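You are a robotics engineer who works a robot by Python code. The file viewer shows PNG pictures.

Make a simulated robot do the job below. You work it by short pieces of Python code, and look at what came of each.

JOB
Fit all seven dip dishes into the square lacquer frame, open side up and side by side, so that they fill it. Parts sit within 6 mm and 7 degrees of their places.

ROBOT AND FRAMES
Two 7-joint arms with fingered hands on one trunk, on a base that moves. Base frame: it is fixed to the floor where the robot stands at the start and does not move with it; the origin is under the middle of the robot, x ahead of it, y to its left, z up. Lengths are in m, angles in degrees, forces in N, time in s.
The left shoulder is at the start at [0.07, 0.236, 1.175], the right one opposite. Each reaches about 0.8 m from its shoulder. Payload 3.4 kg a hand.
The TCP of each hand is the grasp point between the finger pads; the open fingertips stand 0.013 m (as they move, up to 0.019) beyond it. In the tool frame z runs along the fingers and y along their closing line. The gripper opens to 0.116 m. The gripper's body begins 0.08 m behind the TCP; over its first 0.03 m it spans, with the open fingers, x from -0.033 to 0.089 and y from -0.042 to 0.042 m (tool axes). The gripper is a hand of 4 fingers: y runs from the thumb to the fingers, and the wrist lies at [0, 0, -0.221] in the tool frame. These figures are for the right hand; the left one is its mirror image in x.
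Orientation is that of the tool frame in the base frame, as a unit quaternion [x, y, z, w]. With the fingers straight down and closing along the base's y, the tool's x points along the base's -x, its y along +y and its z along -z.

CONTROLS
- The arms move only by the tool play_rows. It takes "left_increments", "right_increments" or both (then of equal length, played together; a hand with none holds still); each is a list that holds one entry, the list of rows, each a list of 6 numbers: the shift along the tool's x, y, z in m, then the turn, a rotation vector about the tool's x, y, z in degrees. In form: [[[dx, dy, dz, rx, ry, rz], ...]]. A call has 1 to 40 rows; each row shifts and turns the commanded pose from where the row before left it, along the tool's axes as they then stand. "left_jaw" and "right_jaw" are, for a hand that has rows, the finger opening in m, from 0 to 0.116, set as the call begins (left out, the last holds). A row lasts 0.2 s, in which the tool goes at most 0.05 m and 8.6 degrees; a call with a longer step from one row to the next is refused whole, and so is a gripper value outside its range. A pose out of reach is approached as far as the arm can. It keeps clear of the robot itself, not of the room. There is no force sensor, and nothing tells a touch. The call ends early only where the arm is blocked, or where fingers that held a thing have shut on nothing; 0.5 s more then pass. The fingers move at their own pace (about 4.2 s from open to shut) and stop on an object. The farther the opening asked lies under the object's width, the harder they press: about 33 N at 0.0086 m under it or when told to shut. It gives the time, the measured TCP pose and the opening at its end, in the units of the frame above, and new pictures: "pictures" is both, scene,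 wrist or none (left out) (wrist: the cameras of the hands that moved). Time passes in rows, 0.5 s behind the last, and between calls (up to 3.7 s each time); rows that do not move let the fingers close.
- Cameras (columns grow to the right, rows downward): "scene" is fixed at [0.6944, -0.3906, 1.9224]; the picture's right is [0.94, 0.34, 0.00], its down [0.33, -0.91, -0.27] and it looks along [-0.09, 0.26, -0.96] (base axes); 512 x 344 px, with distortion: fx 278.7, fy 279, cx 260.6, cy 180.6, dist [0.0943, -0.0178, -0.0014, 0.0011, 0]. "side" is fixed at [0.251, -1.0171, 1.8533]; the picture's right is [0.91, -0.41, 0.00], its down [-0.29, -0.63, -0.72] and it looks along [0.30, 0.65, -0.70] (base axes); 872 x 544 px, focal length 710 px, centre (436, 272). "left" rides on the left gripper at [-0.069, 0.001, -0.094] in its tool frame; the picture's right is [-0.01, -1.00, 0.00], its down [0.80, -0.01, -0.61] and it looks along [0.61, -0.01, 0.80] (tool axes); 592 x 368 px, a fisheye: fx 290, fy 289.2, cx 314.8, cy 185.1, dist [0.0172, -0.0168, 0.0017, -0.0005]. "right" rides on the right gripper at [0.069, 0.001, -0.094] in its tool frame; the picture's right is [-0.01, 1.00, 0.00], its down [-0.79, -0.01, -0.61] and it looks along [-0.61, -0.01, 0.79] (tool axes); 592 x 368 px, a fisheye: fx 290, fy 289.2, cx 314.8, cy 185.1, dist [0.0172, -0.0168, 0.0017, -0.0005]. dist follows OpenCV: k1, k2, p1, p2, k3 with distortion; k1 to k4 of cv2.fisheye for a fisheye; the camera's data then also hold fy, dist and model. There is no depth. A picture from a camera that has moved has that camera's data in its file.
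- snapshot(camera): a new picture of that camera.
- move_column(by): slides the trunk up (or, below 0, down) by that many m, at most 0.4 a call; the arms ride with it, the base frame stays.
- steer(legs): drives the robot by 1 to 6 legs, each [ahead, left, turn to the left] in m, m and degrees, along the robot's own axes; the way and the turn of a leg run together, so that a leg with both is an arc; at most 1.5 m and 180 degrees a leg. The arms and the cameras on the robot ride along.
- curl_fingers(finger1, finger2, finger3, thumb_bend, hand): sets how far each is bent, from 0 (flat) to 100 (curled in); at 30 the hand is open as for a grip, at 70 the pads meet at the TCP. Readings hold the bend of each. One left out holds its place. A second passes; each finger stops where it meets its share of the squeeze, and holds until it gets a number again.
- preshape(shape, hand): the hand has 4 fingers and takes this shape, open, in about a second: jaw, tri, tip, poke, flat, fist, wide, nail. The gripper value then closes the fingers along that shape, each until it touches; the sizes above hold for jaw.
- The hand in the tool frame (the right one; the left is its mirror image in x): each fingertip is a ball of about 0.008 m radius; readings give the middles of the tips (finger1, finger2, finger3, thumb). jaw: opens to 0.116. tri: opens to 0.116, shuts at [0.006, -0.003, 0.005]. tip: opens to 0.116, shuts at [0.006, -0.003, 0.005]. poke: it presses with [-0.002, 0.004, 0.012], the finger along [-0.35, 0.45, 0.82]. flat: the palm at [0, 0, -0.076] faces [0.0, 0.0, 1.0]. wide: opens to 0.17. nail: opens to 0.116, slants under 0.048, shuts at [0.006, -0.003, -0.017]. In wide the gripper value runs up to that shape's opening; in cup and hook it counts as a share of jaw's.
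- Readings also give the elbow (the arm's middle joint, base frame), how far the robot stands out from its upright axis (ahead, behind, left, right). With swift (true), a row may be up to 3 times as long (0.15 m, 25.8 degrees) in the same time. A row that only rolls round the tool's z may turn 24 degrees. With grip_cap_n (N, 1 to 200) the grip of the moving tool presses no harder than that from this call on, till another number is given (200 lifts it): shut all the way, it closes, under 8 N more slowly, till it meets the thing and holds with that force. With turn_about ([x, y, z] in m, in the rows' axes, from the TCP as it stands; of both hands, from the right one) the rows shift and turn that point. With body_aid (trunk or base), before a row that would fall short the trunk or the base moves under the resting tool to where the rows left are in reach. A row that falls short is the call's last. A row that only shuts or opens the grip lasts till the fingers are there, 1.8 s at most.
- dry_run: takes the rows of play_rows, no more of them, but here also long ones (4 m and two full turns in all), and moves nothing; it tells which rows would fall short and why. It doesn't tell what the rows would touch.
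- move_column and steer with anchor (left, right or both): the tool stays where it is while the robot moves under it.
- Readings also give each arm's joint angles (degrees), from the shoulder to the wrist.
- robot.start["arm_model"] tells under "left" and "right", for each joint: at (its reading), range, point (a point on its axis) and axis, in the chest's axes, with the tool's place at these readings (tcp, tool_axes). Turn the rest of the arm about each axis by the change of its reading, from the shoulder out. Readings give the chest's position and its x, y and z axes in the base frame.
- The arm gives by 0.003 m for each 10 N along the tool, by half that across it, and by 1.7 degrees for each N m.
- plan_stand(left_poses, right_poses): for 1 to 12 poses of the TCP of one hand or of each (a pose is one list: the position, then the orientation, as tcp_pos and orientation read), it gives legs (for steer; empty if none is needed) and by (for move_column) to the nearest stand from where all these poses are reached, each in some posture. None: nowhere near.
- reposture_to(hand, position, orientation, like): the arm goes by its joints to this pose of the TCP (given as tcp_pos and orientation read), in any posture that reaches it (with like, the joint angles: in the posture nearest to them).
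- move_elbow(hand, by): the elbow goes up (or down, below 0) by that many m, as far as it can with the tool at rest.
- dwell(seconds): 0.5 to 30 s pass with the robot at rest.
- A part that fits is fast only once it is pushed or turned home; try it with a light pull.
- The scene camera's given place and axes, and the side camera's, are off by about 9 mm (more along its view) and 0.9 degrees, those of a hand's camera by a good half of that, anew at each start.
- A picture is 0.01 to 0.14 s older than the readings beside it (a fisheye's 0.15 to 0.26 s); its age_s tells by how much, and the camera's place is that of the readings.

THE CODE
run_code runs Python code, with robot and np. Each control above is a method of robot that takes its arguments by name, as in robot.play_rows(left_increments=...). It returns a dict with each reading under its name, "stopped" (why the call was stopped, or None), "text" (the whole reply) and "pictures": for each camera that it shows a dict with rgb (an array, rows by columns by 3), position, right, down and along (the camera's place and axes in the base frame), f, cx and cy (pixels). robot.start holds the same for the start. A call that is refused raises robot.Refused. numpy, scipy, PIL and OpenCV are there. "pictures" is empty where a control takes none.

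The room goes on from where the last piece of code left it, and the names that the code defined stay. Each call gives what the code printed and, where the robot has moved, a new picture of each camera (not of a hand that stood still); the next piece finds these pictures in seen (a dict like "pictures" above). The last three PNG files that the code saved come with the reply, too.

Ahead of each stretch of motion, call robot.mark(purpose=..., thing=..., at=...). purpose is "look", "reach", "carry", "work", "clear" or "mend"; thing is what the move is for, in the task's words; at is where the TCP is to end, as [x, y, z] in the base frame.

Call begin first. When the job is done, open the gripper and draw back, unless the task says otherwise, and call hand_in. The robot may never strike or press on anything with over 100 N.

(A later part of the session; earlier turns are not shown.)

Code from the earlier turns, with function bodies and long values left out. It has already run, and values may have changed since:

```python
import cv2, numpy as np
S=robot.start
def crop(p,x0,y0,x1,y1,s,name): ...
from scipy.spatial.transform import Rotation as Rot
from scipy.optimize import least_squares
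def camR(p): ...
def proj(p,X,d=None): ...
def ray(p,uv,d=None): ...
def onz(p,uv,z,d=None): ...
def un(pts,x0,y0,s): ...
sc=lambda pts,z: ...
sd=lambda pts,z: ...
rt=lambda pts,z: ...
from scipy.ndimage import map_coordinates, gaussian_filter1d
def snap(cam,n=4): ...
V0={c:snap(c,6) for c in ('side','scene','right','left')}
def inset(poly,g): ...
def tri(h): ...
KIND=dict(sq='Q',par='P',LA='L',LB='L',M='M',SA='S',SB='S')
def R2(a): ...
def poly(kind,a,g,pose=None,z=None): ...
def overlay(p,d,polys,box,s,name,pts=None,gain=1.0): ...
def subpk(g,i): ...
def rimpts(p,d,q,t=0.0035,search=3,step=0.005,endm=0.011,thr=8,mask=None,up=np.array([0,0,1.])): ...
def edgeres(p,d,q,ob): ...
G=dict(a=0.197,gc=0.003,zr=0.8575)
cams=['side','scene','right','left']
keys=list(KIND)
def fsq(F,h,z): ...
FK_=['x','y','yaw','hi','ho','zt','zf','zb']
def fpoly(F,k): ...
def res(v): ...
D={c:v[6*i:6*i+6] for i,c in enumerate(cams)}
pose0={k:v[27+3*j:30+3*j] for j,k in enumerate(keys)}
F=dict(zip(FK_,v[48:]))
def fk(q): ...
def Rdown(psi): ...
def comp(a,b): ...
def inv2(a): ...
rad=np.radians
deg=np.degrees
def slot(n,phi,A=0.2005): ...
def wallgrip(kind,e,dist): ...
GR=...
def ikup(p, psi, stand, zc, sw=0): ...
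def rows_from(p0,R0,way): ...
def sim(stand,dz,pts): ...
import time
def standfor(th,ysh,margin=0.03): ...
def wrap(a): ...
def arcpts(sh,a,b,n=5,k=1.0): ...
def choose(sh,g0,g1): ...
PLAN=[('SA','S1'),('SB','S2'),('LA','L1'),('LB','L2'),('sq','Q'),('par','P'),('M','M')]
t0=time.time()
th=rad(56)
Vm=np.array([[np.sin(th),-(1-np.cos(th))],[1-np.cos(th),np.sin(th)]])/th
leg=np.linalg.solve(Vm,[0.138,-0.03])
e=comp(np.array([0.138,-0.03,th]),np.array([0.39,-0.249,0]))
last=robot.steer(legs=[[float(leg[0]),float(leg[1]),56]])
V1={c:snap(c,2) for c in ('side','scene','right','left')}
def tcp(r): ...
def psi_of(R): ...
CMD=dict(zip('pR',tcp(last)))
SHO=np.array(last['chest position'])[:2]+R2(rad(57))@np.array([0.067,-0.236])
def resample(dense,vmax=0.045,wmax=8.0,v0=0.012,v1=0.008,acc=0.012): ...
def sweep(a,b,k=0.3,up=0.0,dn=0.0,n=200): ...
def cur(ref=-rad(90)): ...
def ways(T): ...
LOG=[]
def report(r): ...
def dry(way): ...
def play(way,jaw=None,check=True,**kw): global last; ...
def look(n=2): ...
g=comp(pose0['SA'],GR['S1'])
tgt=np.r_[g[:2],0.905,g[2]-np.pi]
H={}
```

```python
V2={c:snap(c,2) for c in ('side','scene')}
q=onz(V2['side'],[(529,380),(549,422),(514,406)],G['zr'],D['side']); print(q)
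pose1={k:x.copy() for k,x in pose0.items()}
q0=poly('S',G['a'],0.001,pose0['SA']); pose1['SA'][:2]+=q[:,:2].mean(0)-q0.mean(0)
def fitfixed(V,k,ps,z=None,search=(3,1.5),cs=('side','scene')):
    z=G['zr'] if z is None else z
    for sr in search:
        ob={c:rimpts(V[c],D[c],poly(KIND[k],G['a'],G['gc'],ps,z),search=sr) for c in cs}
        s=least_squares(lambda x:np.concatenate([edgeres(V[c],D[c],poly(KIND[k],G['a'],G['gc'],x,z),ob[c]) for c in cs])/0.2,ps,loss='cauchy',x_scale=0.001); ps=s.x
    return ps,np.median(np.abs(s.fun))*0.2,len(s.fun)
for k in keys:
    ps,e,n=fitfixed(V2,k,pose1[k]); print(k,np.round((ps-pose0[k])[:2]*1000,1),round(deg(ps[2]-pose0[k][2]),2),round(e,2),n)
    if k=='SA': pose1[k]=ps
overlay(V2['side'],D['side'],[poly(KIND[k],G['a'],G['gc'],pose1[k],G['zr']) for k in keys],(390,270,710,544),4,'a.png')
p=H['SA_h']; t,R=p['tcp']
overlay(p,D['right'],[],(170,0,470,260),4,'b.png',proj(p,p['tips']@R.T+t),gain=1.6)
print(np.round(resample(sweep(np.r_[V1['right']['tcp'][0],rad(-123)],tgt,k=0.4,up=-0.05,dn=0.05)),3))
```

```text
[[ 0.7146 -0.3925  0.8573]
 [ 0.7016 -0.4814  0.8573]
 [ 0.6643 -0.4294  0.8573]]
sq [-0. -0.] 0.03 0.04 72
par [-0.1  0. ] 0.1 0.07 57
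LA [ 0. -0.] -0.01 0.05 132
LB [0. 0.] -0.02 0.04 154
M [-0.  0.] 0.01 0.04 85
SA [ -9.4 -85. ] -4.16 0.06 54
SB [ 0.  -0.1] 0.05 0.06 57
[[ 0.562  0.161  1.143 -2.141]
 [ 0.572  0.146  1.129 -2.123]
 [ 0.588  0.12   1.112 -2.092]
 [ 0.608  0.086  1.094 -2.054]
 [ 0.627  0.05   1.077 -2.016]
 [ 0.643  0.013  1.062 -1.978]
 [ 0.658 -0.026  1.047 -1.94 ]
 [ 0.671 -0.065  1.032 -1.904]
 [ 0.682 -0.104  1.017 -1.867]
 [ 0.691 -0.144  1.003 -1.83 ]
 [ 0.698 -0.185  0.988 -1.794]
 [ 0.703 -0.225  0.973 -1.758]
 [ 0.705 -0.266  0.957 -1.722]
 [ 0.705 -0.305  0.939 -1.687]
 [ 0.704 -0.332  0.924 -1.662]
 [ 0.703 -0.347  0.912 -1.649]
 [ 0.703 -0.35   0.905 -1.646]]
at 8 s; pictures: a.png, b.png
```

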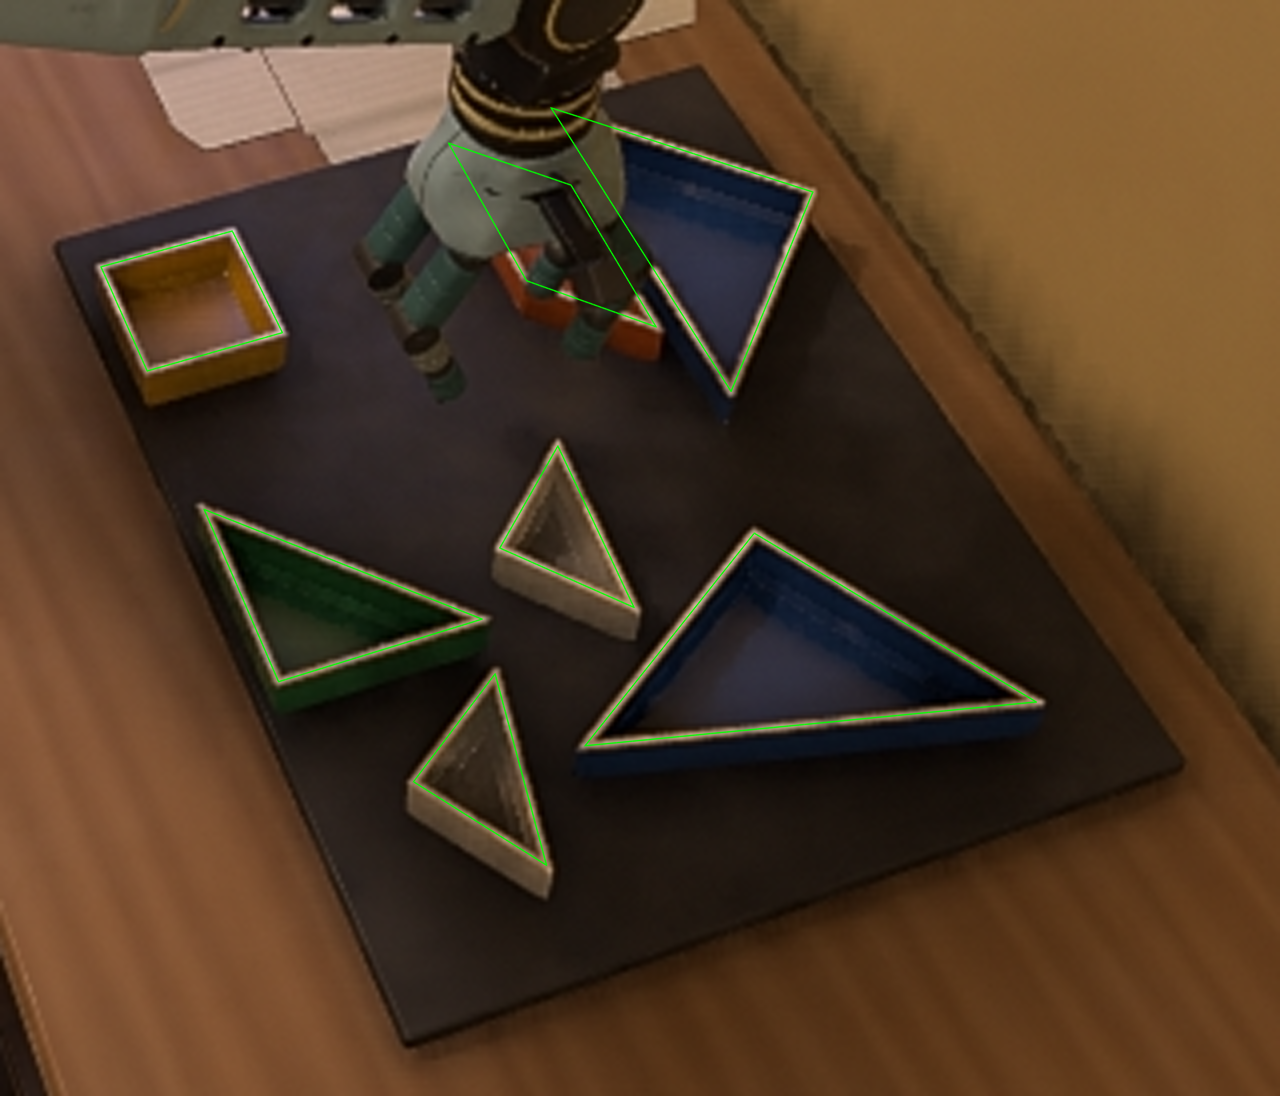

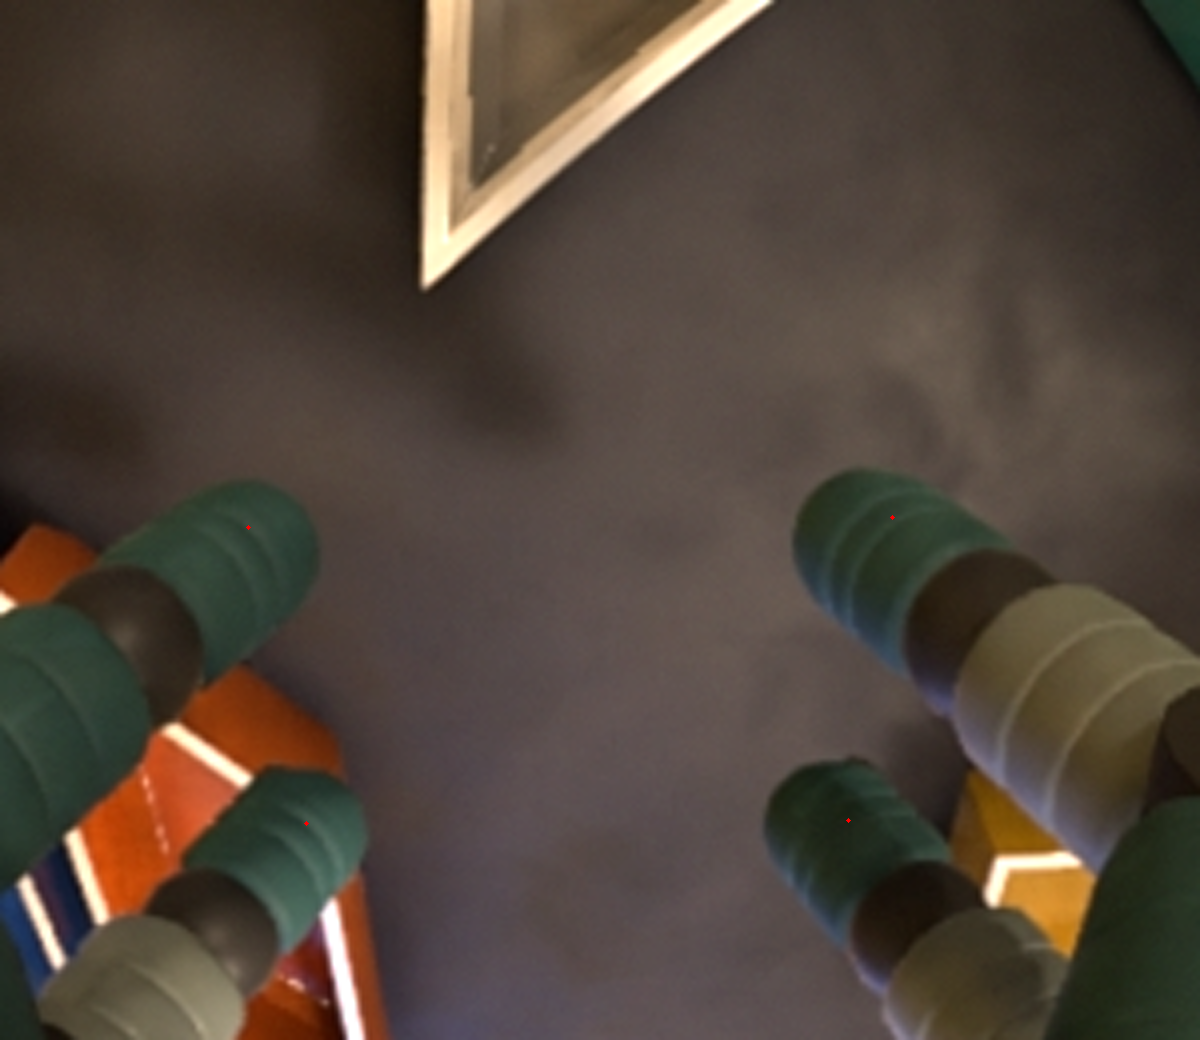

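```python
def fingermask(p,d,grow=0.002):
    t,R=p['tcp']; m=np.zeros(p['rgb'].shape[:2],np.uint8); c0=ray(p,[[300,180]],d)[0]
    for tip in p['tips']:
        sg=np.sign(tip[1]); o=abs(tip[1]); f=np.clip((0.0655-o)/0.058,0,1)
        ch=[(tip,0.008),(tip+[0,sg*0.011*f,-0.02],0.009),(np.array([tip[0],sg*(0.061-0.012*f),-0.043]),0.012),(np.array([tip[0],sg*0.032,-0.083]),0.013)]
        for (a,ra),(b,rb) in zip(ch[:-1],ch[1:]):
            for s in np.linspace(0,1,10):
                w=R@(a*(1-s)+b*s)+t; u=proj(p,w,d)[0]
                cv2.circle(m,(int(u[0]),int(u[1])),int((ra*(1-s)+rb*s+grow)/np.linalg.norm(w-c0)*300),1,-1)
    m[344:]=1
    return m>0
def frame_edges(F,C):
    out=[]
    for e in range(4):
        q=fpoly(F,'it'); mid=(q[e]+q[(e+1)%4])[:2]/2-[F['x'],F['y']]; n=mid/np.linalg.norm(mid); dd=n@(C[:2]-[F['x'],F['y']]); h=C[2]-F['zt']
        if (dd-F['ho'])/h<-0.02: out.append(('ot',e))
        elif (dd-F['ho'])/h>0.25: out.append(('ob',e))
        if (dd-F['hi'])/h>0.0: out.append(('it',e))
        elif (dd-F['hi'])/h<-0.35: out+= [('it',e),('ib',e)]
    return out
def framepts(p,d,F,search=2.5,mask=None,thr=4,step=0.006):
    I=p.get('f32',p['rgb']).astype(np.float32); Hh,W=I.shape[:2]; C=ray(p,[[300,180]],d)[0]; out={}; E=frame_edges(F,C); cen=np.array([F['x'],F['y'],0])
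    for k,e in E:
        q=fpoly(F,k); a,b=q[e],q[(e+1)%4]; Ln=np.linalg.norm(b-a); dv=(b-a)/Ln; nv=np.cross([0,0,1.],dv)
        if nv@((a+b)/2-cen)<0: nv=-nv
        for s in np.arange(0.012,Ln-0.012,step)/Ln:
            c=a+s*(b-a); u=proj(p,[c,c+dv*0.001,c+nv*0.001],d); tt=u[1]-u[0]; tt/=np.linalg.norm(tt); n=np.array([-tt[1],tt[0]])
            if n@(u[2]-u[0])<0: n=-n
            if not(4<u[0][0]<W-5 and 4<u[0][1]<Hh-5): continue
            if p.get('model')=='fisheye' and np.linalg.norm(u[0]-[p['cx'],p['cy']])>300: continue
            if mask is not None and mask[int(u[0][1]),int(u[0][0])]: continue
            o=np.arange(-search-2,search+2.01,0.25); uv=u[0]+o[:,None]*n
            g=np.stack([gaussian_filter1d(map_coordinates(I[...,ch],[uv[:,1],uv[:,0]],order=1,mode='nearest'),2.0,order=1)*4 for ch in range(3)])
            if k in('ot','ob'): sc_=g[0]
            elif k=='ib': sc_=-g[0]
            elif ('ib',e) in E: sc_=(g[1]+g[2])/2
            else: sc_=-g[0]+g[1]
            sc_=sc_.copy(); j=int(np.argmax(np.where(np.abs(o)<=search,sc_,-1e9)))
            if sc_[j]<thr or abs(o[j])>=search: continue
            out.setdefault(k,[]).append((e,s,u[0]+n*(o[0]+0.25*subpk(sc_,j)),n,0))
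    return out
# ---- bundle adjustment
PO={k:pose0[k].copy() for k in keys}; PO['SA2']=pose1['SA'].copy(); KIND['SA2']='S'
VW=[]
def zof(k,G_,F_): return G_['zp'] if k.endswith('_f') or '_f' in k else G_['zr']
G['zp']=0.857
def vd(w): return D[w['cam']]+w['dv']
def addview(name,p,cam,pieces,frame,tipobs=None):
    w=dict(name=name,p=p,cam=cam,pieces=pieces,frame=frame,dv=np.zeros(6),tipobs=tipobs,ob={},fo={}); VW.append(w); return w
def dishmask(p,d,polys,h=0.03,grow=3):
    m=np.zeros(p['rgb'].shape[:2],np.uint8)
    for q in polys:
        L=np.concatenate([q[i]+np.linspace(0,1,12)[:,None]*(q[(i+1)%len(q)]-q[i]) for i in range(len(q))])
        for dz in np.linspace(0,h,8): cv2.fillPoly(m,[np.round(proj(p,L-[0,0,dz],d)).astype(np.int32)],1)
    return cv2.dilate(m,np.ones((2*grow+1,2*grow+1),np.uint8))>0
def detect(w,search=2.0):
    p=w['p']; d=vd(w); m=fingermask(p,d) if w['cam']=='right' else np.zeros(p['rgb'].shape[:2],bool)
    if w.get('held') is not None: m=m|dishmask(p,d,[w['held']])
    if w.get('xmask') is not None: m=m|w['xmask']
    w['ob']={k:rimpts(p,d,poly(KIND[k],G['a'],G['gc'],PO[k],zof(k,G,F)),t=TW,search=search,mask=m) for k in w['pieces']}
    if w['frame']:
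        m2=m|dishmask(p,d,[poly(KIND[k],G['a'],0.001,PO[k],zof(k,G,F)) for k in w['pieces'] if '_f' in k],h=0.02,grow=2)
        w['fo']=framepts(p,d,F,search,m2)
        if w['cam']=='scene': w['fo'].pop('ib',None)
TW=0.0035
GK=['a','gc','zr','zp']
def BA(free=None,verbose=True):
    from scipy.sparse import lil_matrix
    hv=[w for w in VW if w['cam'] in('right','left')]; pk=list(PO)
    x0=np.r_[np.concatenate([D[c] for c in cams]),[G[k] for k in GK],[F[k] for k in FK_],np.concatenate([PO[k] for k in pk]),np.concatenate([w['dv'] for w in hv])]
    o1=24;o2=o1+len(GK);o3=o2+8;o4=o3+3*len(pk); blocks=[]
    for i,c in enumerate(cams):
        s=1 if c in('side','scene') else 0.55; sg=np.r_[[0.006*s]*3,[rad(0.55)*s]*3]
        blocks.append((np.arange(6*i,6*i+6),lambda x,sg=sg:x/sg))
    blocks.append((np.array([o1+2,o1+3]),lambda x:np.array([(x[0]-x[1])/0.01])))
    for w in VW:
        ci=np.arange(6)+6*cams.index(w['cam']); hand=w['cam'] in('right','left')
        if hand:
            vi=o4+6*[id(u) for u in hv].index(id(w))+np.arange(6); sg=np.r_[[0.0004]*3,[rad(0.08)]*3]*w.get('loose',1)
            blocks.append((vi,lambda x,sg=sg:x/sg)); ci=np.r_[ci,vi]
        n=len(ci); dd=(lambda x:x[:6]+x[6:12]) if hand else (lambda x:x[:6])
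        for k,ob in w['ob'].items():
            if len(ob)==0: continue
            blocks.append((np.r_[ci,o1+np.arange(4),o3+3*pk.index(k)+np.arange(3)],lambda x,w=w,k=k,ob=ob,n=n,dd=dd:edgeres(w['p'],dd(x),poly(KIND[k],x[n],x[n+1],x[n+4:n+7],x[n+3] if '_f' in k else x[n+2]),ob)/0.4))
        for k,ob in w['fo'].items():
            blocks.append((np.r_[ci,o2+np.arange(8)],lambda x,w=w,k=k,ob=ob,n=n,dd=dd:edgeres(w['p'],dd(x),fpoly(dict(zip(FK_,x[n:])),k),ob)/1.0))
        if w['tipobs'] is not None:
            t,R=w['p']['tcp']; Wp=w['p']['tips']@R.T+t
            blocks.append((ci[:6],lambda x,w=w,Wp=Wp:(proj(w['p'],Wp,x)-w['tipobs']).ravel()/1.3))
    def fun(x): return np.concatenate([f(x[i]) for i,f in blocks])
    def jac(x):
        Js=[]
        for i,f in blocks:
            xi=x[i]; f0=f(xi); J=np.zeros((len(f0),len(x)))
            for a,j in enumerate(i):
                y=xi.copy(); y[a]+=1e-6; J[:,j]=(f(y)-f0)/1e-6
            Js.append(J)
        return np.vstack(Js)
    rob=np.concatenate([np.full(len(f(x0[i])),len(i)>6) for i,f in blocks]); x=x0
    for it in range(8):
        r=fun(x); J=jac(x); sc_=1.0 if it>2 else 3.0; wt=np.where(rob,1/(1+(r/sc_)**2),1.0)
        A=J.T@(J*wt[:,None])+np.eye(len(x))*1e2; dx=-np.linalg.solve(A,J.T@(wt*r)); x=x+dx
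    sd_=np.sqrt(np.diag(np.linalg.inv(A)))
    for i,c in enumerate(cams): D[c]=x[6*i:6*i+6]
    G.update(zip(GK,x[o1:o2])); F.update(zip(FK_,x[o2:o3]))
    for j,k in enumerate(pk): PO[k]=x[o3+3*j:o3+3*j+3]
    for j,w in enumerate(hv): w['dv']=x[o4+6*j:o4+6*j+6]
    if verbose:
        print({k:round(float(y),4) for k,y in {**G,**F}.items()},'yaw %.2f'%deg(F['yaw']),'sd mm',np.round(sd_[o1:o3]*1000,2))
        print('mount',np.round(D['right'][:3]*1000,2),np.round(deg(D['right'][3:]),2),'sd',np.round(sd_[12:15]*1000,2))
        for w in hv[-5:]:
            e=[edgeres(w['p'],vd(w),poly(KIND[k],G['a'],G['gc'],PO[k],zof(k,G,F)),ob) for k,ob in w['ob'].items()]; e=np.concatenate(e) if e else np.zeros(0)
            f=[edgeres(w['p'],vd(w),fpoly(F,k),ob) for k,ob in w['fo'].items()]; f=np.concatenate(f) if f else np.zeros(0)
            print(' ',w['name'],np.round(w['dv'][:3]*1000,2),np.round(deg(w['dv'][3:]),2),'rim',len(e),np.round(np.median(np.abs(e)),2) if len(e) else '','frame',len(f),np.round(np.median(np.abs(f)),2) if len(f) else '')
def show(w,name,box=(0,0,592,368),s=2,extra=[],gain=1.3):
    ps=[poly(KIND[k],G['a'],G['gc'],PO[k],zof(k,G,F)) for k in w['pieces']]+([fpoly(F,k) for k in('ot','it')] if w['frame'] else [])+extra
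    overlay(w['p'],vd(w),ps,box,s,name,[o[2] for ob in list(w['ob'].values())+list(w['fo'].values()) for o in ob],gain)
k2=[k if k!='SA' else 'SA2' for k in keys]
addview('side1',V1['side'],'side',keys,True); addview('scene2',V2['scene'],'scene',k2,True); addview('side2',V2['side'],'side',['SA2'],False)
addview('l0',V0['left'],'left',['sq'],True); addview('r0',V0['right'],'right',keys,True); addview('r1',V1['right'],'right',[],True)
for w in VW: detect(w,3)
wh=addview('SA_h',H['SA_h'],'right',k2,False,un([(866,541),(824,820),(307,828),(247,551)],170,0,4))
BA()
for sr in (5,2):
    for w in VW: detect(w,sr if w is wh else 2)
    BA()
show(wh,'a.png'); show(VW[5],'b.png',(150,10,400,230),4)
print('rim width',[(k,round(np.median([o[4] for o in ob])*1000,2)) for k,ob in wh['ob'].items() if ob])
```

```text
{'a': 0.1964, 'gc': 0.0026, 'zr': 0.865, 'zp': 0.865, 'x': 0.6787, 'y': 0.2306, 'yaw': 0.2604, 'hi': 0.1005, 'ho': 0.1122, 'zt': 0.8474, 'zf': 0.8358, 'zb': 0.8275} yaw 14.92 sd mm [ 0.98  0.13  1.68 10.09  1.39  1.34  2.86  0.35  0.44  1.68  1.72  1.66]
mount [ 1.85 -0.37 -4.99] [ 0.36 -0.22 -0.15] sd [0.4  0.37 0.91]
  l0 [ 0.04  0.11 -0.01] [-0.02  0.03 -0.02] rim 25 0.05 frame 66 0.28
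  r0 [-0.06 -0.11 -0.19] [0.05 0.03 0.03] rim 266 0.06 frame 60 0.18
  r1 [-0.24  0.    0.26] [-0.   -0.07 -0.05] rim 0  frame 135 0.2
  SA_h [0. 0. 0.] [0. 0. 0.] rim 0  frame 0 
{'a': 0.1976, 'gc': 0.0026, 'zr': 0.8631, 'zp': 0.8631, 'x': 0.6812, 'y': 0.2338, 'yaw': 0.2645, 'hi': 0.1005, 'ho': 0.1132, 'zt': 0.8438, 'zf': 0.8334, 'zb': 0.8249} yaw 15.15 sd mm [ 0.85  0.13  1.06 10.01  0.89  1.08  2.5   0.26  0.31  1.12  1.15  1.1 ]
mount [ 1.75 -0.59 -3.4 ] [ 0.23 -0.14 -0.3 ] sd [0.39 0.35 0.78]
  l0 [ 0.02  0.08 -0.02] [-0.02  0.03 -0.03] rim 25 0.05 frame 68 0.32
  r0 [-0.23  0.27 -0.3 ] [0.02 0.01 0.01] rim 263 0.07 frame 121 0.16
  r1 [-0.34  0.08  0.32] [-0.04 -0.11 -0.05] rim 0  frame 190 0.21
  SA_h [ 0.44 -0.14  0.35] [0.02 0.07 0.  ] rim 24 0.09 frame 0 
{'a': 0.1982, 'gc': 0.0026, 'zr': 0.8609, 'zp': 0.8609, 'x': 0.6812, 'y': 0.2349, 'yaw': 0.2666, 'hi': 0.1007, 'ho': 0.1134, 'zt': 0.8428, 'zf': 0.8324, 'zb': 0.8236} yaw 15.27 sd mm [0.82 0.13 0.81 9.98 0.88 0.99 2.37 0.25 0.3  1.07 1.11 1.04]
mount [ 1.75 -0.4  -3.27] [ 0.31 -0.06 -0.37] sd [0.38 0.34 0.78]
  l0 [ 0.01  0.07 -0.  ] [-0.02  0.03 -0.04] rim 25 0.05 frame 68 0.36
  r0 [-0.19  0.26  0.  ] [0.02 0.02 0.02] rim 262 0.07 frame 107 0.14
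  r1 [-0.24  0.24  0.34] [-0.09 -0.08 -0.05] rim 0  frame 191 0.23
  SA_h [ 0.6  -0.2   0.06] [ 0.08  0.07 -0.01] rim 53 0.08 frame 0 
rim width [('par', np.float64(3.23)), ('LA', np.float64(3.37)), ('SA2', np.float64(2.92))]
at 8 s; pictures: a.png, b.png
```

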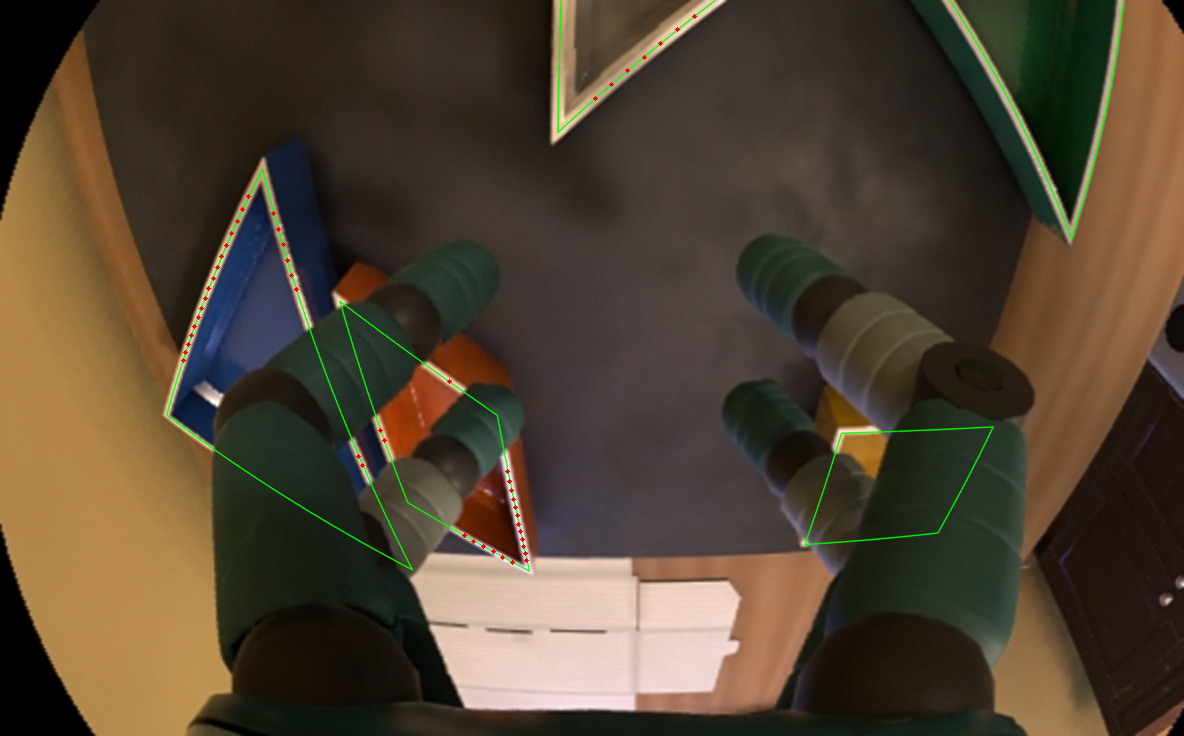

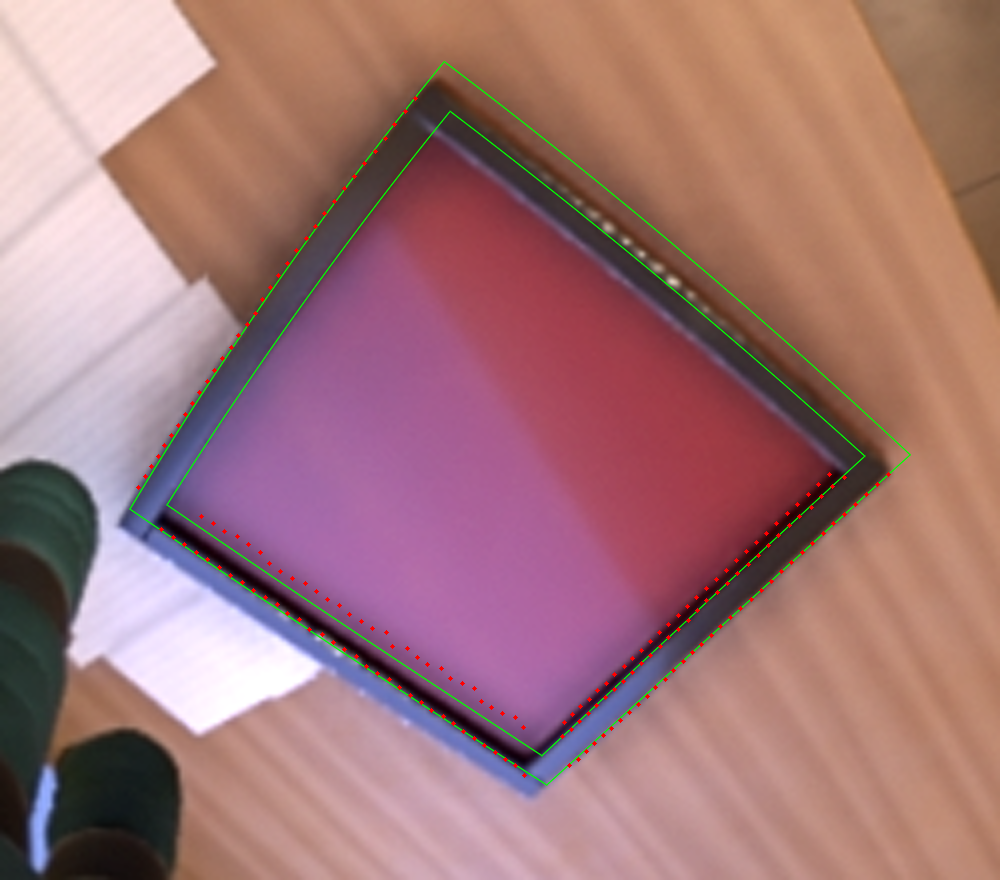

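```python
for c,box in (('side',(360,150,460,245)),('scene',(290,105,345,150))):
    x0,y0,x1,y1=box
    for Va in (V1,V2): print(c,np.abs(V0[c]['f32'][y0:y1,x0:x1]-Va[c]['f32'][y0:y1,x0:x1]).mean())
w=VW[5]; cor=un([(1089,510),(733,840),(319,566),(637,125)],100,0,4)
s=least_squares(lambda d:np.r_[(proj(w['p'],fpoly(F,'ot'),D['right']+d)-cor).ravel(),d[:3]/0.01,d[3:]/0.01],np.zeros(6)); w['dv']=s.x; print(s.x)
VW[3]['loose']=VW[4]['loose']=10
for it in range(3):
    for w in VW: detect(w,2.5)
    BA(verbose=it==2)
for c in cams: print(c,D[c][:3],np.degrees(D[c][3:]))
show(wh,'a.png'); show(VW[5],'b.png',(150,10,400,230),4); show(VW[0],'c.png',(310,145,465,250),7)
```

```text
side 3.2836435
side 14.691141
scene 4.2070932
scene 5.1775312
[ 0.0008 -0.0019 -0.0056  0.0066  0.0095 -0.0007]
{'a': 0.1977, 'gc': 0.0026, 'zr': 0.8624, 'zp': 0.8624, 'x': 0.6873, 'y': 0.2339, 'yaw': 0.2567, 'hi': 0.1007, 'ho': 0.1133, 'zt': 0.8446, 'zf': 0.8341, 'zb': 0.8252} yaw 14.71 sd mm [0.86 0.13 0.95 9.99 0.98 1.27 2.51 0.25 0.32 1.2  1.25 1.18]
mount [ 1.8   0.09 -5.07] [ 0.56 -0.13  0.1 ] sd [0.42 0.39 0.92]
  l0 [ 0.49  1.41 -2.62] [-0.13  0.2  -0.16] rim 25 0.04 frame 67 0.34
  r0 [0.79 3.17 1.92] [-0.12 -0.13 -0.03] rim 260 0.07 frame 95 0.13
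  r1 [ 0.01 -0.13  0.17] [ 0.05  0.02 -0.01] rim 0  frame 250 0.11
  SA_h [ 0.05 -0.   -0.12] [ 0.   -0.03  0.02] rim 86 0.07 frame 0 
side [ 0.0036 -0.0078  0.0002] [ 0.1251 -0.1615 -0.0049]
scene [ 0.0018 -0.0137 -0.0101] [ 0.0426 -0.5303 -0.0933]
right [ 0.0018  0.0001 -0.0051] [ 0.5604 -0.1309  0.103 ]
left [ 0.0003  0.001  -0.0018] [-0.0183  0.0289 -0.0233]
at 8 s; pictures: a.png, b.png, c.png
```

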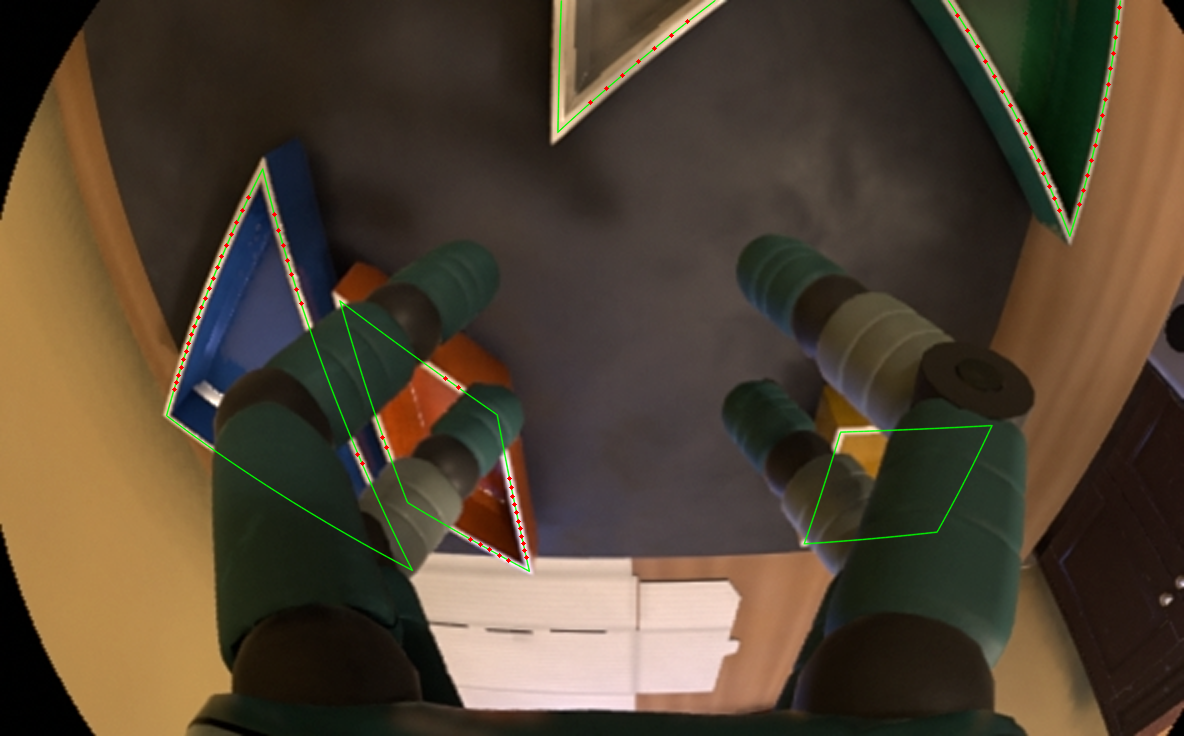

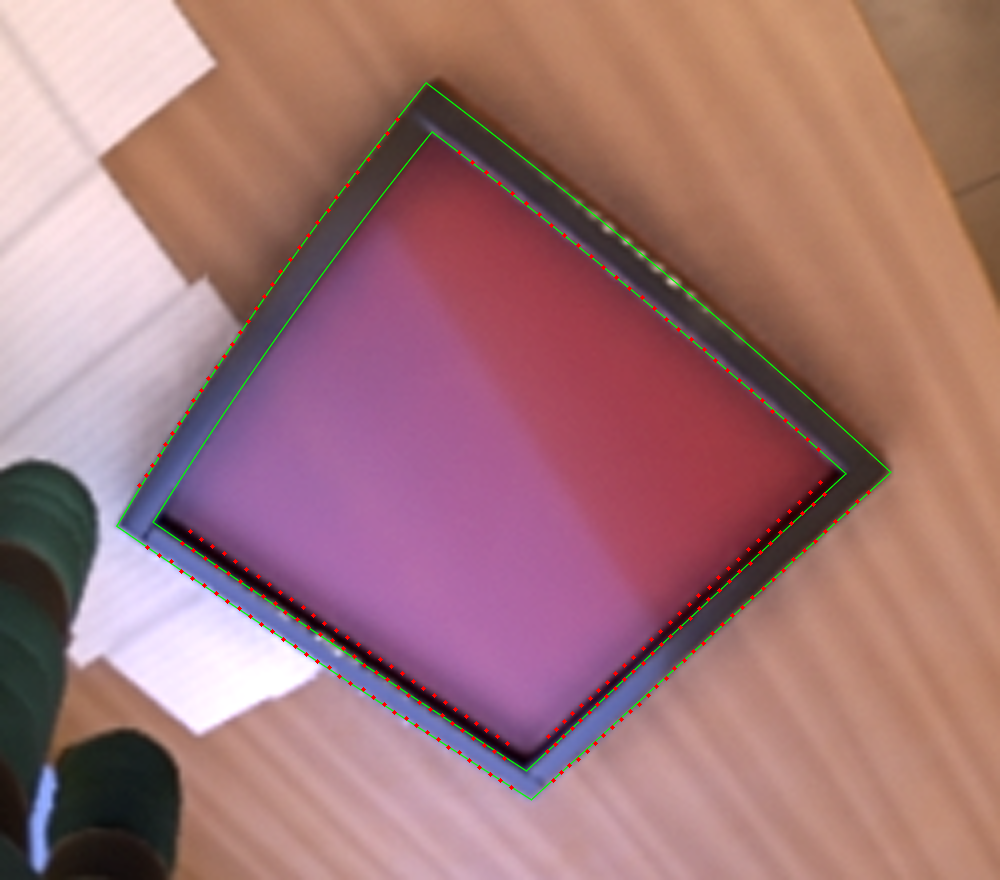

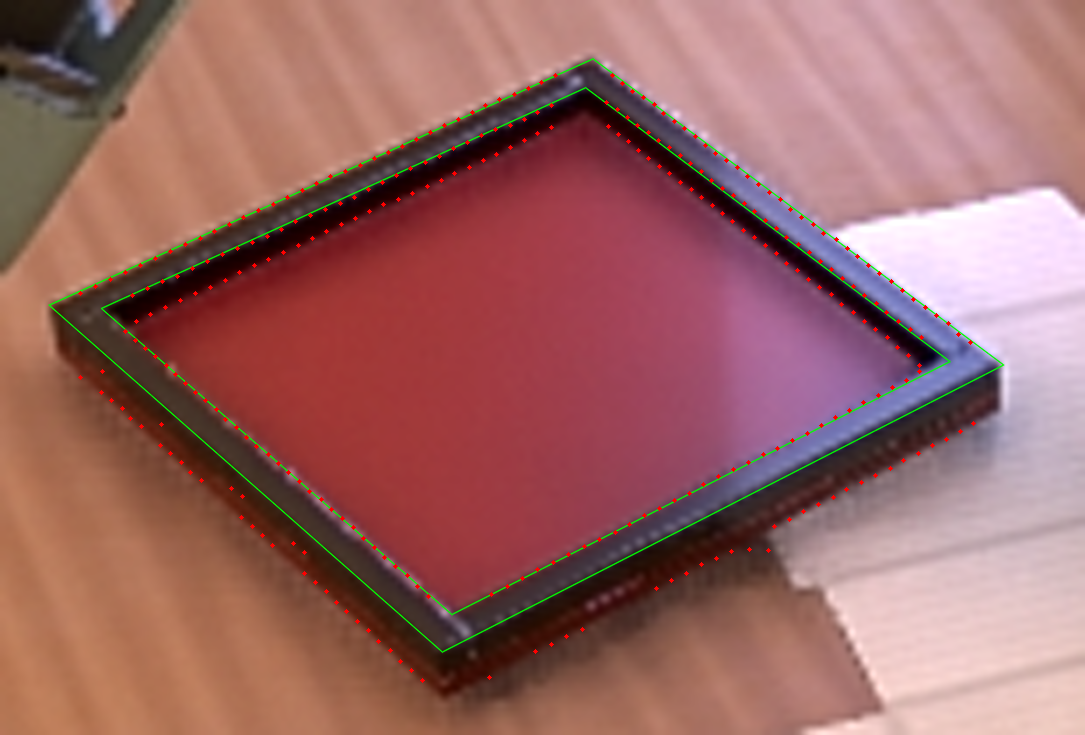

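```python
TW=0.0032; GO=0.001
GR['S1']=GR['S2']=np.array([0,-0.0039,0])
g=comp(PO['SA2'],GR['S1']); print(g[:2],deg(g[2])); tgt=np.r_[g[:2],0.886,g[2]-np.pi]
robot.mark(purpose='reach',thing='small triangular dip dish',at=[float(g[0]),float(g[1]),0.86])
play(ways(resample(sweep(cur(),tgt,k=0,up=0,dn=0.015))))
p=look(); w=addview('SA_h2',p,'right',k2,False)
V3={c:snap(c,1) for c in ('side','scene')}
def checkfixed(V,ks):
    for k in ks:
        ps,e,n=fitfixed(V,k,PO[k],z=zof(k,G,F),search=(2,1.5)); print('  ',k,np.round((ps-PO[k])[:2]*1000,1),round(deg(ps[2]-PO[k][2]),2),round(e,2),n)
detect(w,5); BA(verbose=False); detect(w,2); BA(); show(w,'a.png')
overlay(wh['p'],vd(wh),[poly('L',G['a'],GO,PO['LA'],G['zr']-h) for h in (0.022,0.028)]+[poly('P',G['a'],GO,PO['par'],G['zr']-h) for h in (0.022,0.028)],(110,50,290,220),6,'b.png',gain=2.2)
```

```text
[ 0.6941 -0.4315] 81.56858543938273
5 rows
t 9.4 stopped None | tcp [ 0.6947 -0.4328  0.886 ] psi -98.28 z-axis [-0.0041  0.0017 -1.    ] | meas-cmd mm [ 0.6 -1.3  0. ] deg [0.1  0.24 0.16]
  width 0.0469 tips [[0.0193, 0.031, 0.005], [-0.0191, 0.0314, 0.0048], [-0.0189, -0.0307, 0.0049], [0.0192, -0.0307, 0.0043]] bend [54.0, 54.0, 54.0, 53.0]
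  joints [72.0, 143.6, -107.1, 84.0, -70.9, 64.9, -0.8] elbow [0.4198, -0.3623, 1.2288] chest [0.1388, -0.0279, 1.1752]
   ["right joints allow a turn about the tool's z of: [240.0, -170.0]"]
{'a': 0.1992, 'gc': 0.0027, 'zr': 0.8602, 'zp': 0.8602, 'x': 0.6878, 'y': 0.2352, 'yaw': 0.256, 'hi': 0.1012, 'ho': 0.1139, 'zt': 0.8427, 'zf': 0.8322, 'zb': 0.8232} yaw 14.67 sd mm [0.64 0.09 0.88 9.99 0.93 1.14 2.33 0.24 0.29 1.16 1.2  1.13]
mount [ 1.8  -0.04 -5.13] [ 0.51 -0.11  0.16] sd [0.37 0.34 0.92]
  l0 [-0.18  1.13 -2.29] [-0.13  0.18 -0.13] rim 25 0.04 frame 67 0.33
  r0 [0.4  1.41 0.87] [-0.1  -0.19 -0.03] rim 260 0.06 frame 95 0.13
  r1 [ 0.12 -0.09  0.18] [ 0.04  0.06 -0.01] rim 0  frame 250 0.11
  SA_h [-0.21 -1.76 -0.04] [ 0.15 -0.05 -0.02] rim 86 0.08 frame 0 
  SA_h2 [ 0.23  1.68 -0.1 ] [-0.14 -0.    0.04] rim 147 0.07 frame 0
at 9 s; pictures: scene, right, side, a.png, b.png
```

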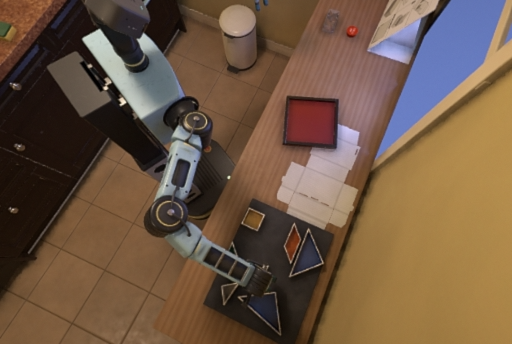

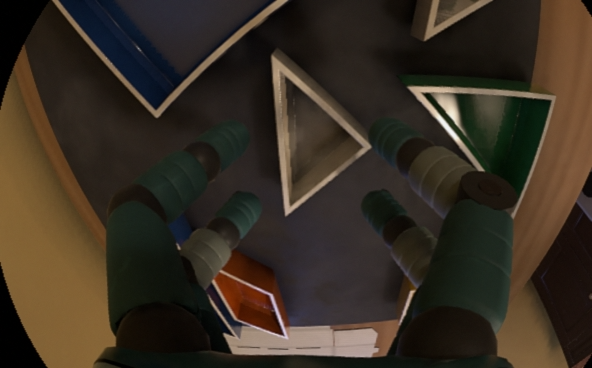

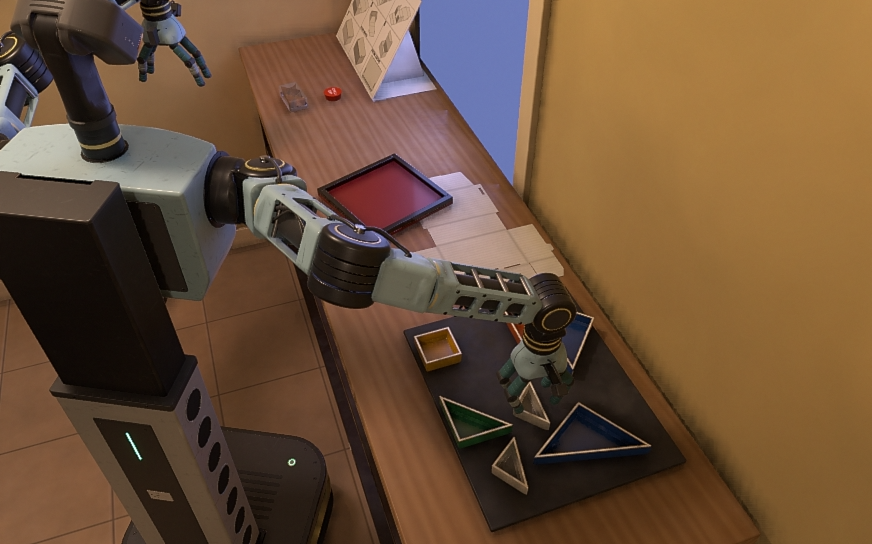

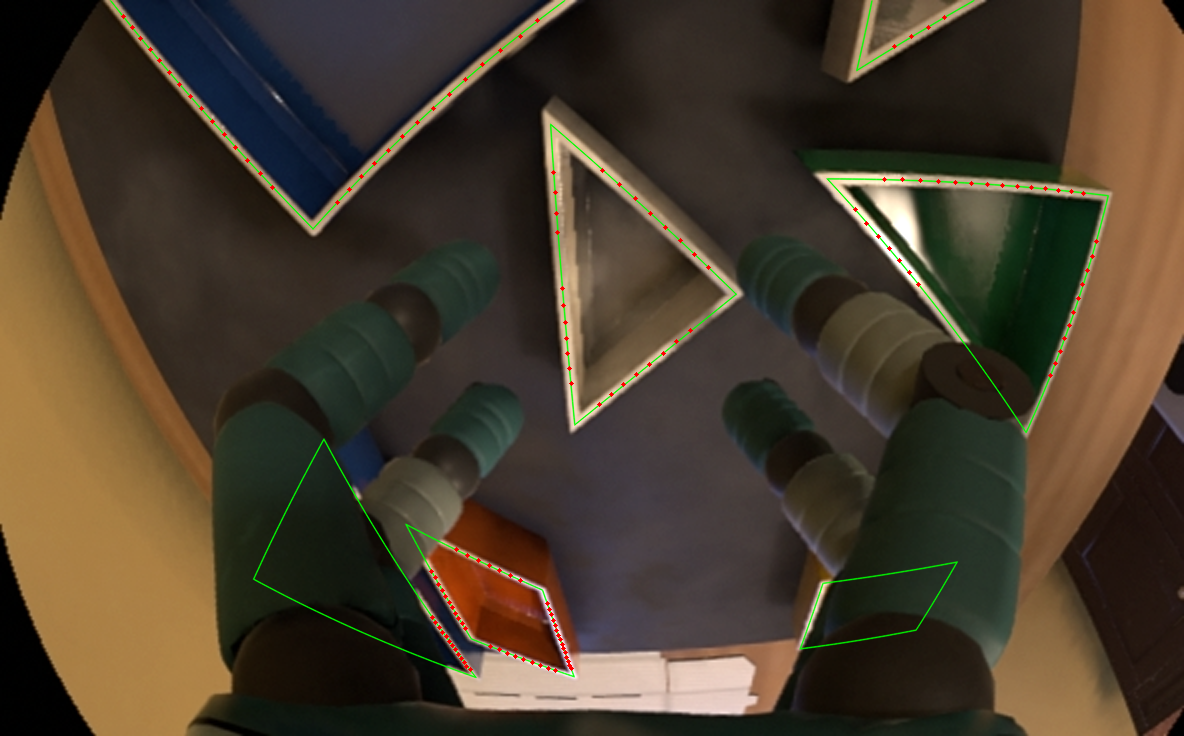

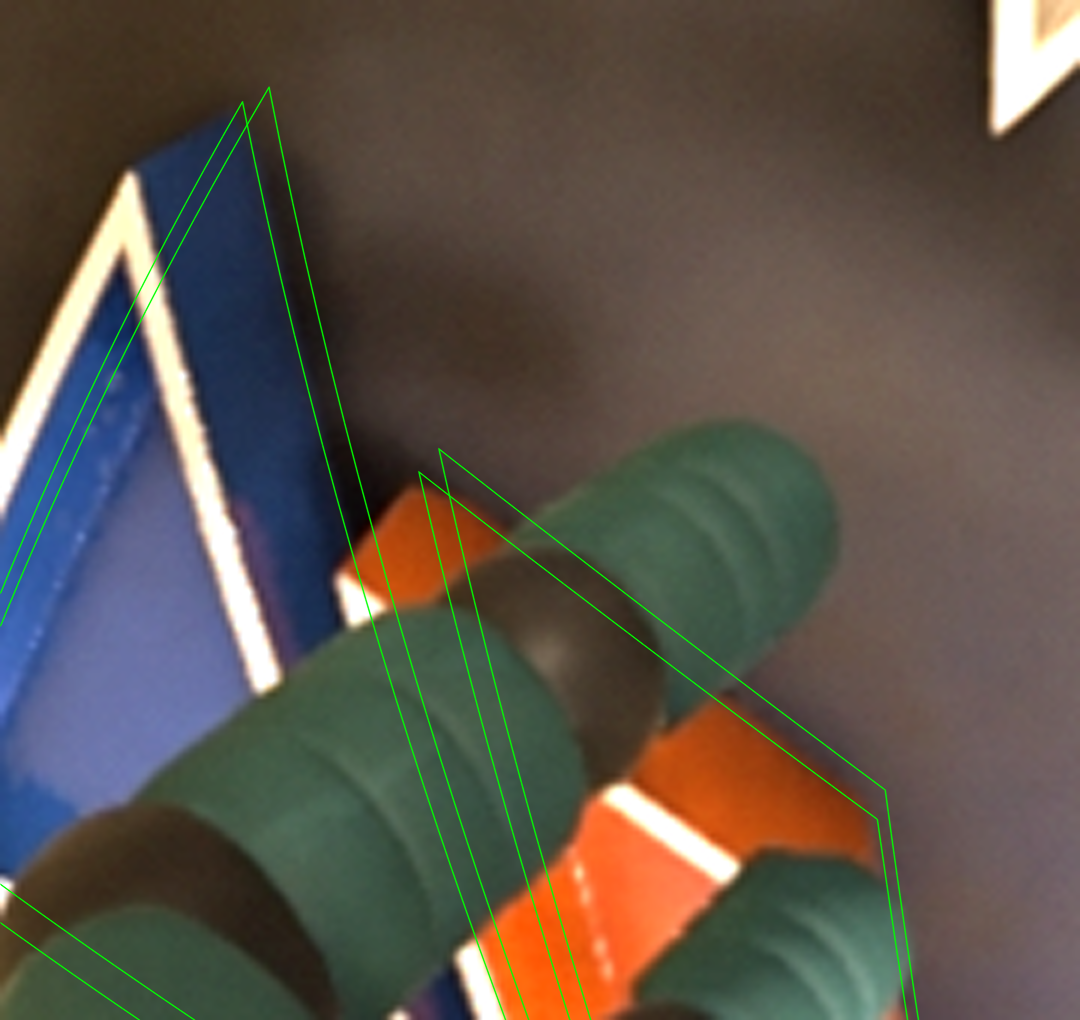

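```python
def fitview(w,search=(4,2)):
    for sr in search:
        detect(w,sr)
        def f(x):
            d=D[w['cam']]+x
            return np.concatenate([edgeres(w['p'],d,poly(KIND[k],G['a'],G['gc'],PO[k],zof(k,G,F)),ob)/0.4 for k,ob in w['ob'].items()]+[edgeres(w['p'],d,fpoly(F,k),ob)/1.0 for k,ob in w['fo'].items()]+[x[:3]/0.003,x[3:]/rad(0.3)])
        w['dv']=least_squares(f,w['dv'],loss='soft_l1',x_scale=0.001).x
    return w['dv']
for p in (w['p'],look(1),dict(seen['right'],tcp=tcp(last),tips=np.array(last['right_fingertips']))):
    u=dict(w,p=p); fitview(u); print(p['position'],p['along'],p['age_s'],np.round(u['dv'][:3]*1000,2),np.round(deg(u['dv'][3:]),2),ray(p,[[300,180]],vd(u))[0])
for p in (wh['p'],w['p']):
    t,R=p['tcp']; print(R.T@(p['position']-t), (R.T@camR(p)).T.round(4).tolist())
    t,R=p['cmd']['p'],p['cmd']['R']; print('cmd',R.T@(p['position']-t), (R.T@camR(p)).T.round(4).tolist())
```

```text
[ 0.683  -0.5016  0.9811] [ 0.0892  0.5996 -0.7954] 0.222 [ 0.26  1.74 -0.12] [-0.12 -0.01  0.04] [ 0.6807 -0.5031  0.9863]
[ 0.683  -0.5016  0.9811] [ 0.0892  0.5996 -0.7954] 0.222 [ 0.27  1.75 -0.12] [-0.11 -0.02  0.04] [ 0.6807 -0.5031  0.9863]
[ 0.683  -0.5016  0.9811] [ 0.0892  0.5996 -0.7954] 0.222 [ 0.26  1.75 -0.12] [-0.11 -0.01  0.04] [ 0.6807 -0.5031  0.9863]
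[ 0.0675  0.0013 -0.0931] [[-0.0088, 1.0, -0.0033], [-0.7938, -0.0089, -0.6081], [-0.6081, -0.0027, 0.7939]]
cmd [ 0.0695  0.0014 -0.0943] [[-0.0083, 1.0, -0.0031], [-0.7956, -0.0085, -0.6058], [-0.6058, -0.0026, 0.7956]]
[ 0.0697  0.0021 -0.0952] [[-0.0103, 0.9999, -0.001], [-0.7959, -0.0088, -0.6053], [-0.6053, -0.0054, 0.796]]
cmd [ 0.071   0.0007 -0.0951] [[-0.0075, 1.0, -0.0053], [-0.7953, -0.0092, -0.6062], [-0.6062, -0.0003, 0.7953]]
at 9 s; pictures: none, as the robot has not moved
```

```python
last=robot.dwell(seconds=0.5); report(last)
p=look(1); u=dict(w,p=p); fitview(u); print(p['position'],p['along'],p['age_s'],np.round(u['dv'][:3]*1000,2),np.round(deg(u['dv'][3:]),2),ray(p,[[300,180]],vd(u))[0])
```

```text
t 9.9 stopped None | tcp [ 0.6945 -0.4328  0.8857] psi -98.27 z-axis [-0.0043 -0.0011 -1.    ] | meas-cmd mm [ 0.4 -1.3 -0.3] deg [-0.06  0.25  0.16]
  width 0.0469 tips [[0.0193, 0.031, 0.005], [-0.0191, 0.0314, 0.0048], [-0.0189, -0.0307, 0.0049], [0.0192, -0.0307, 0.0043]] bend [54.0, 54.0, 54.0, 53.0]
  joints [71.9, 143.6, -107.1, 84.1, -71.0, 64.8, -0.6] elbow [0.4198, -0.3623, 1.2288] chest [0.1387, -0.0279, 1.1752]
[ 0.6828 -0.5014  0.9809] [ 0.0895  0.598  -0.7966] 0.199 [ 0.36 -0.38  0.2 ] [ 0.02 -0.09  0.02] [ 0.6802 -0.5043  0.9846]
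at 10 s; pictures: scene, side
```

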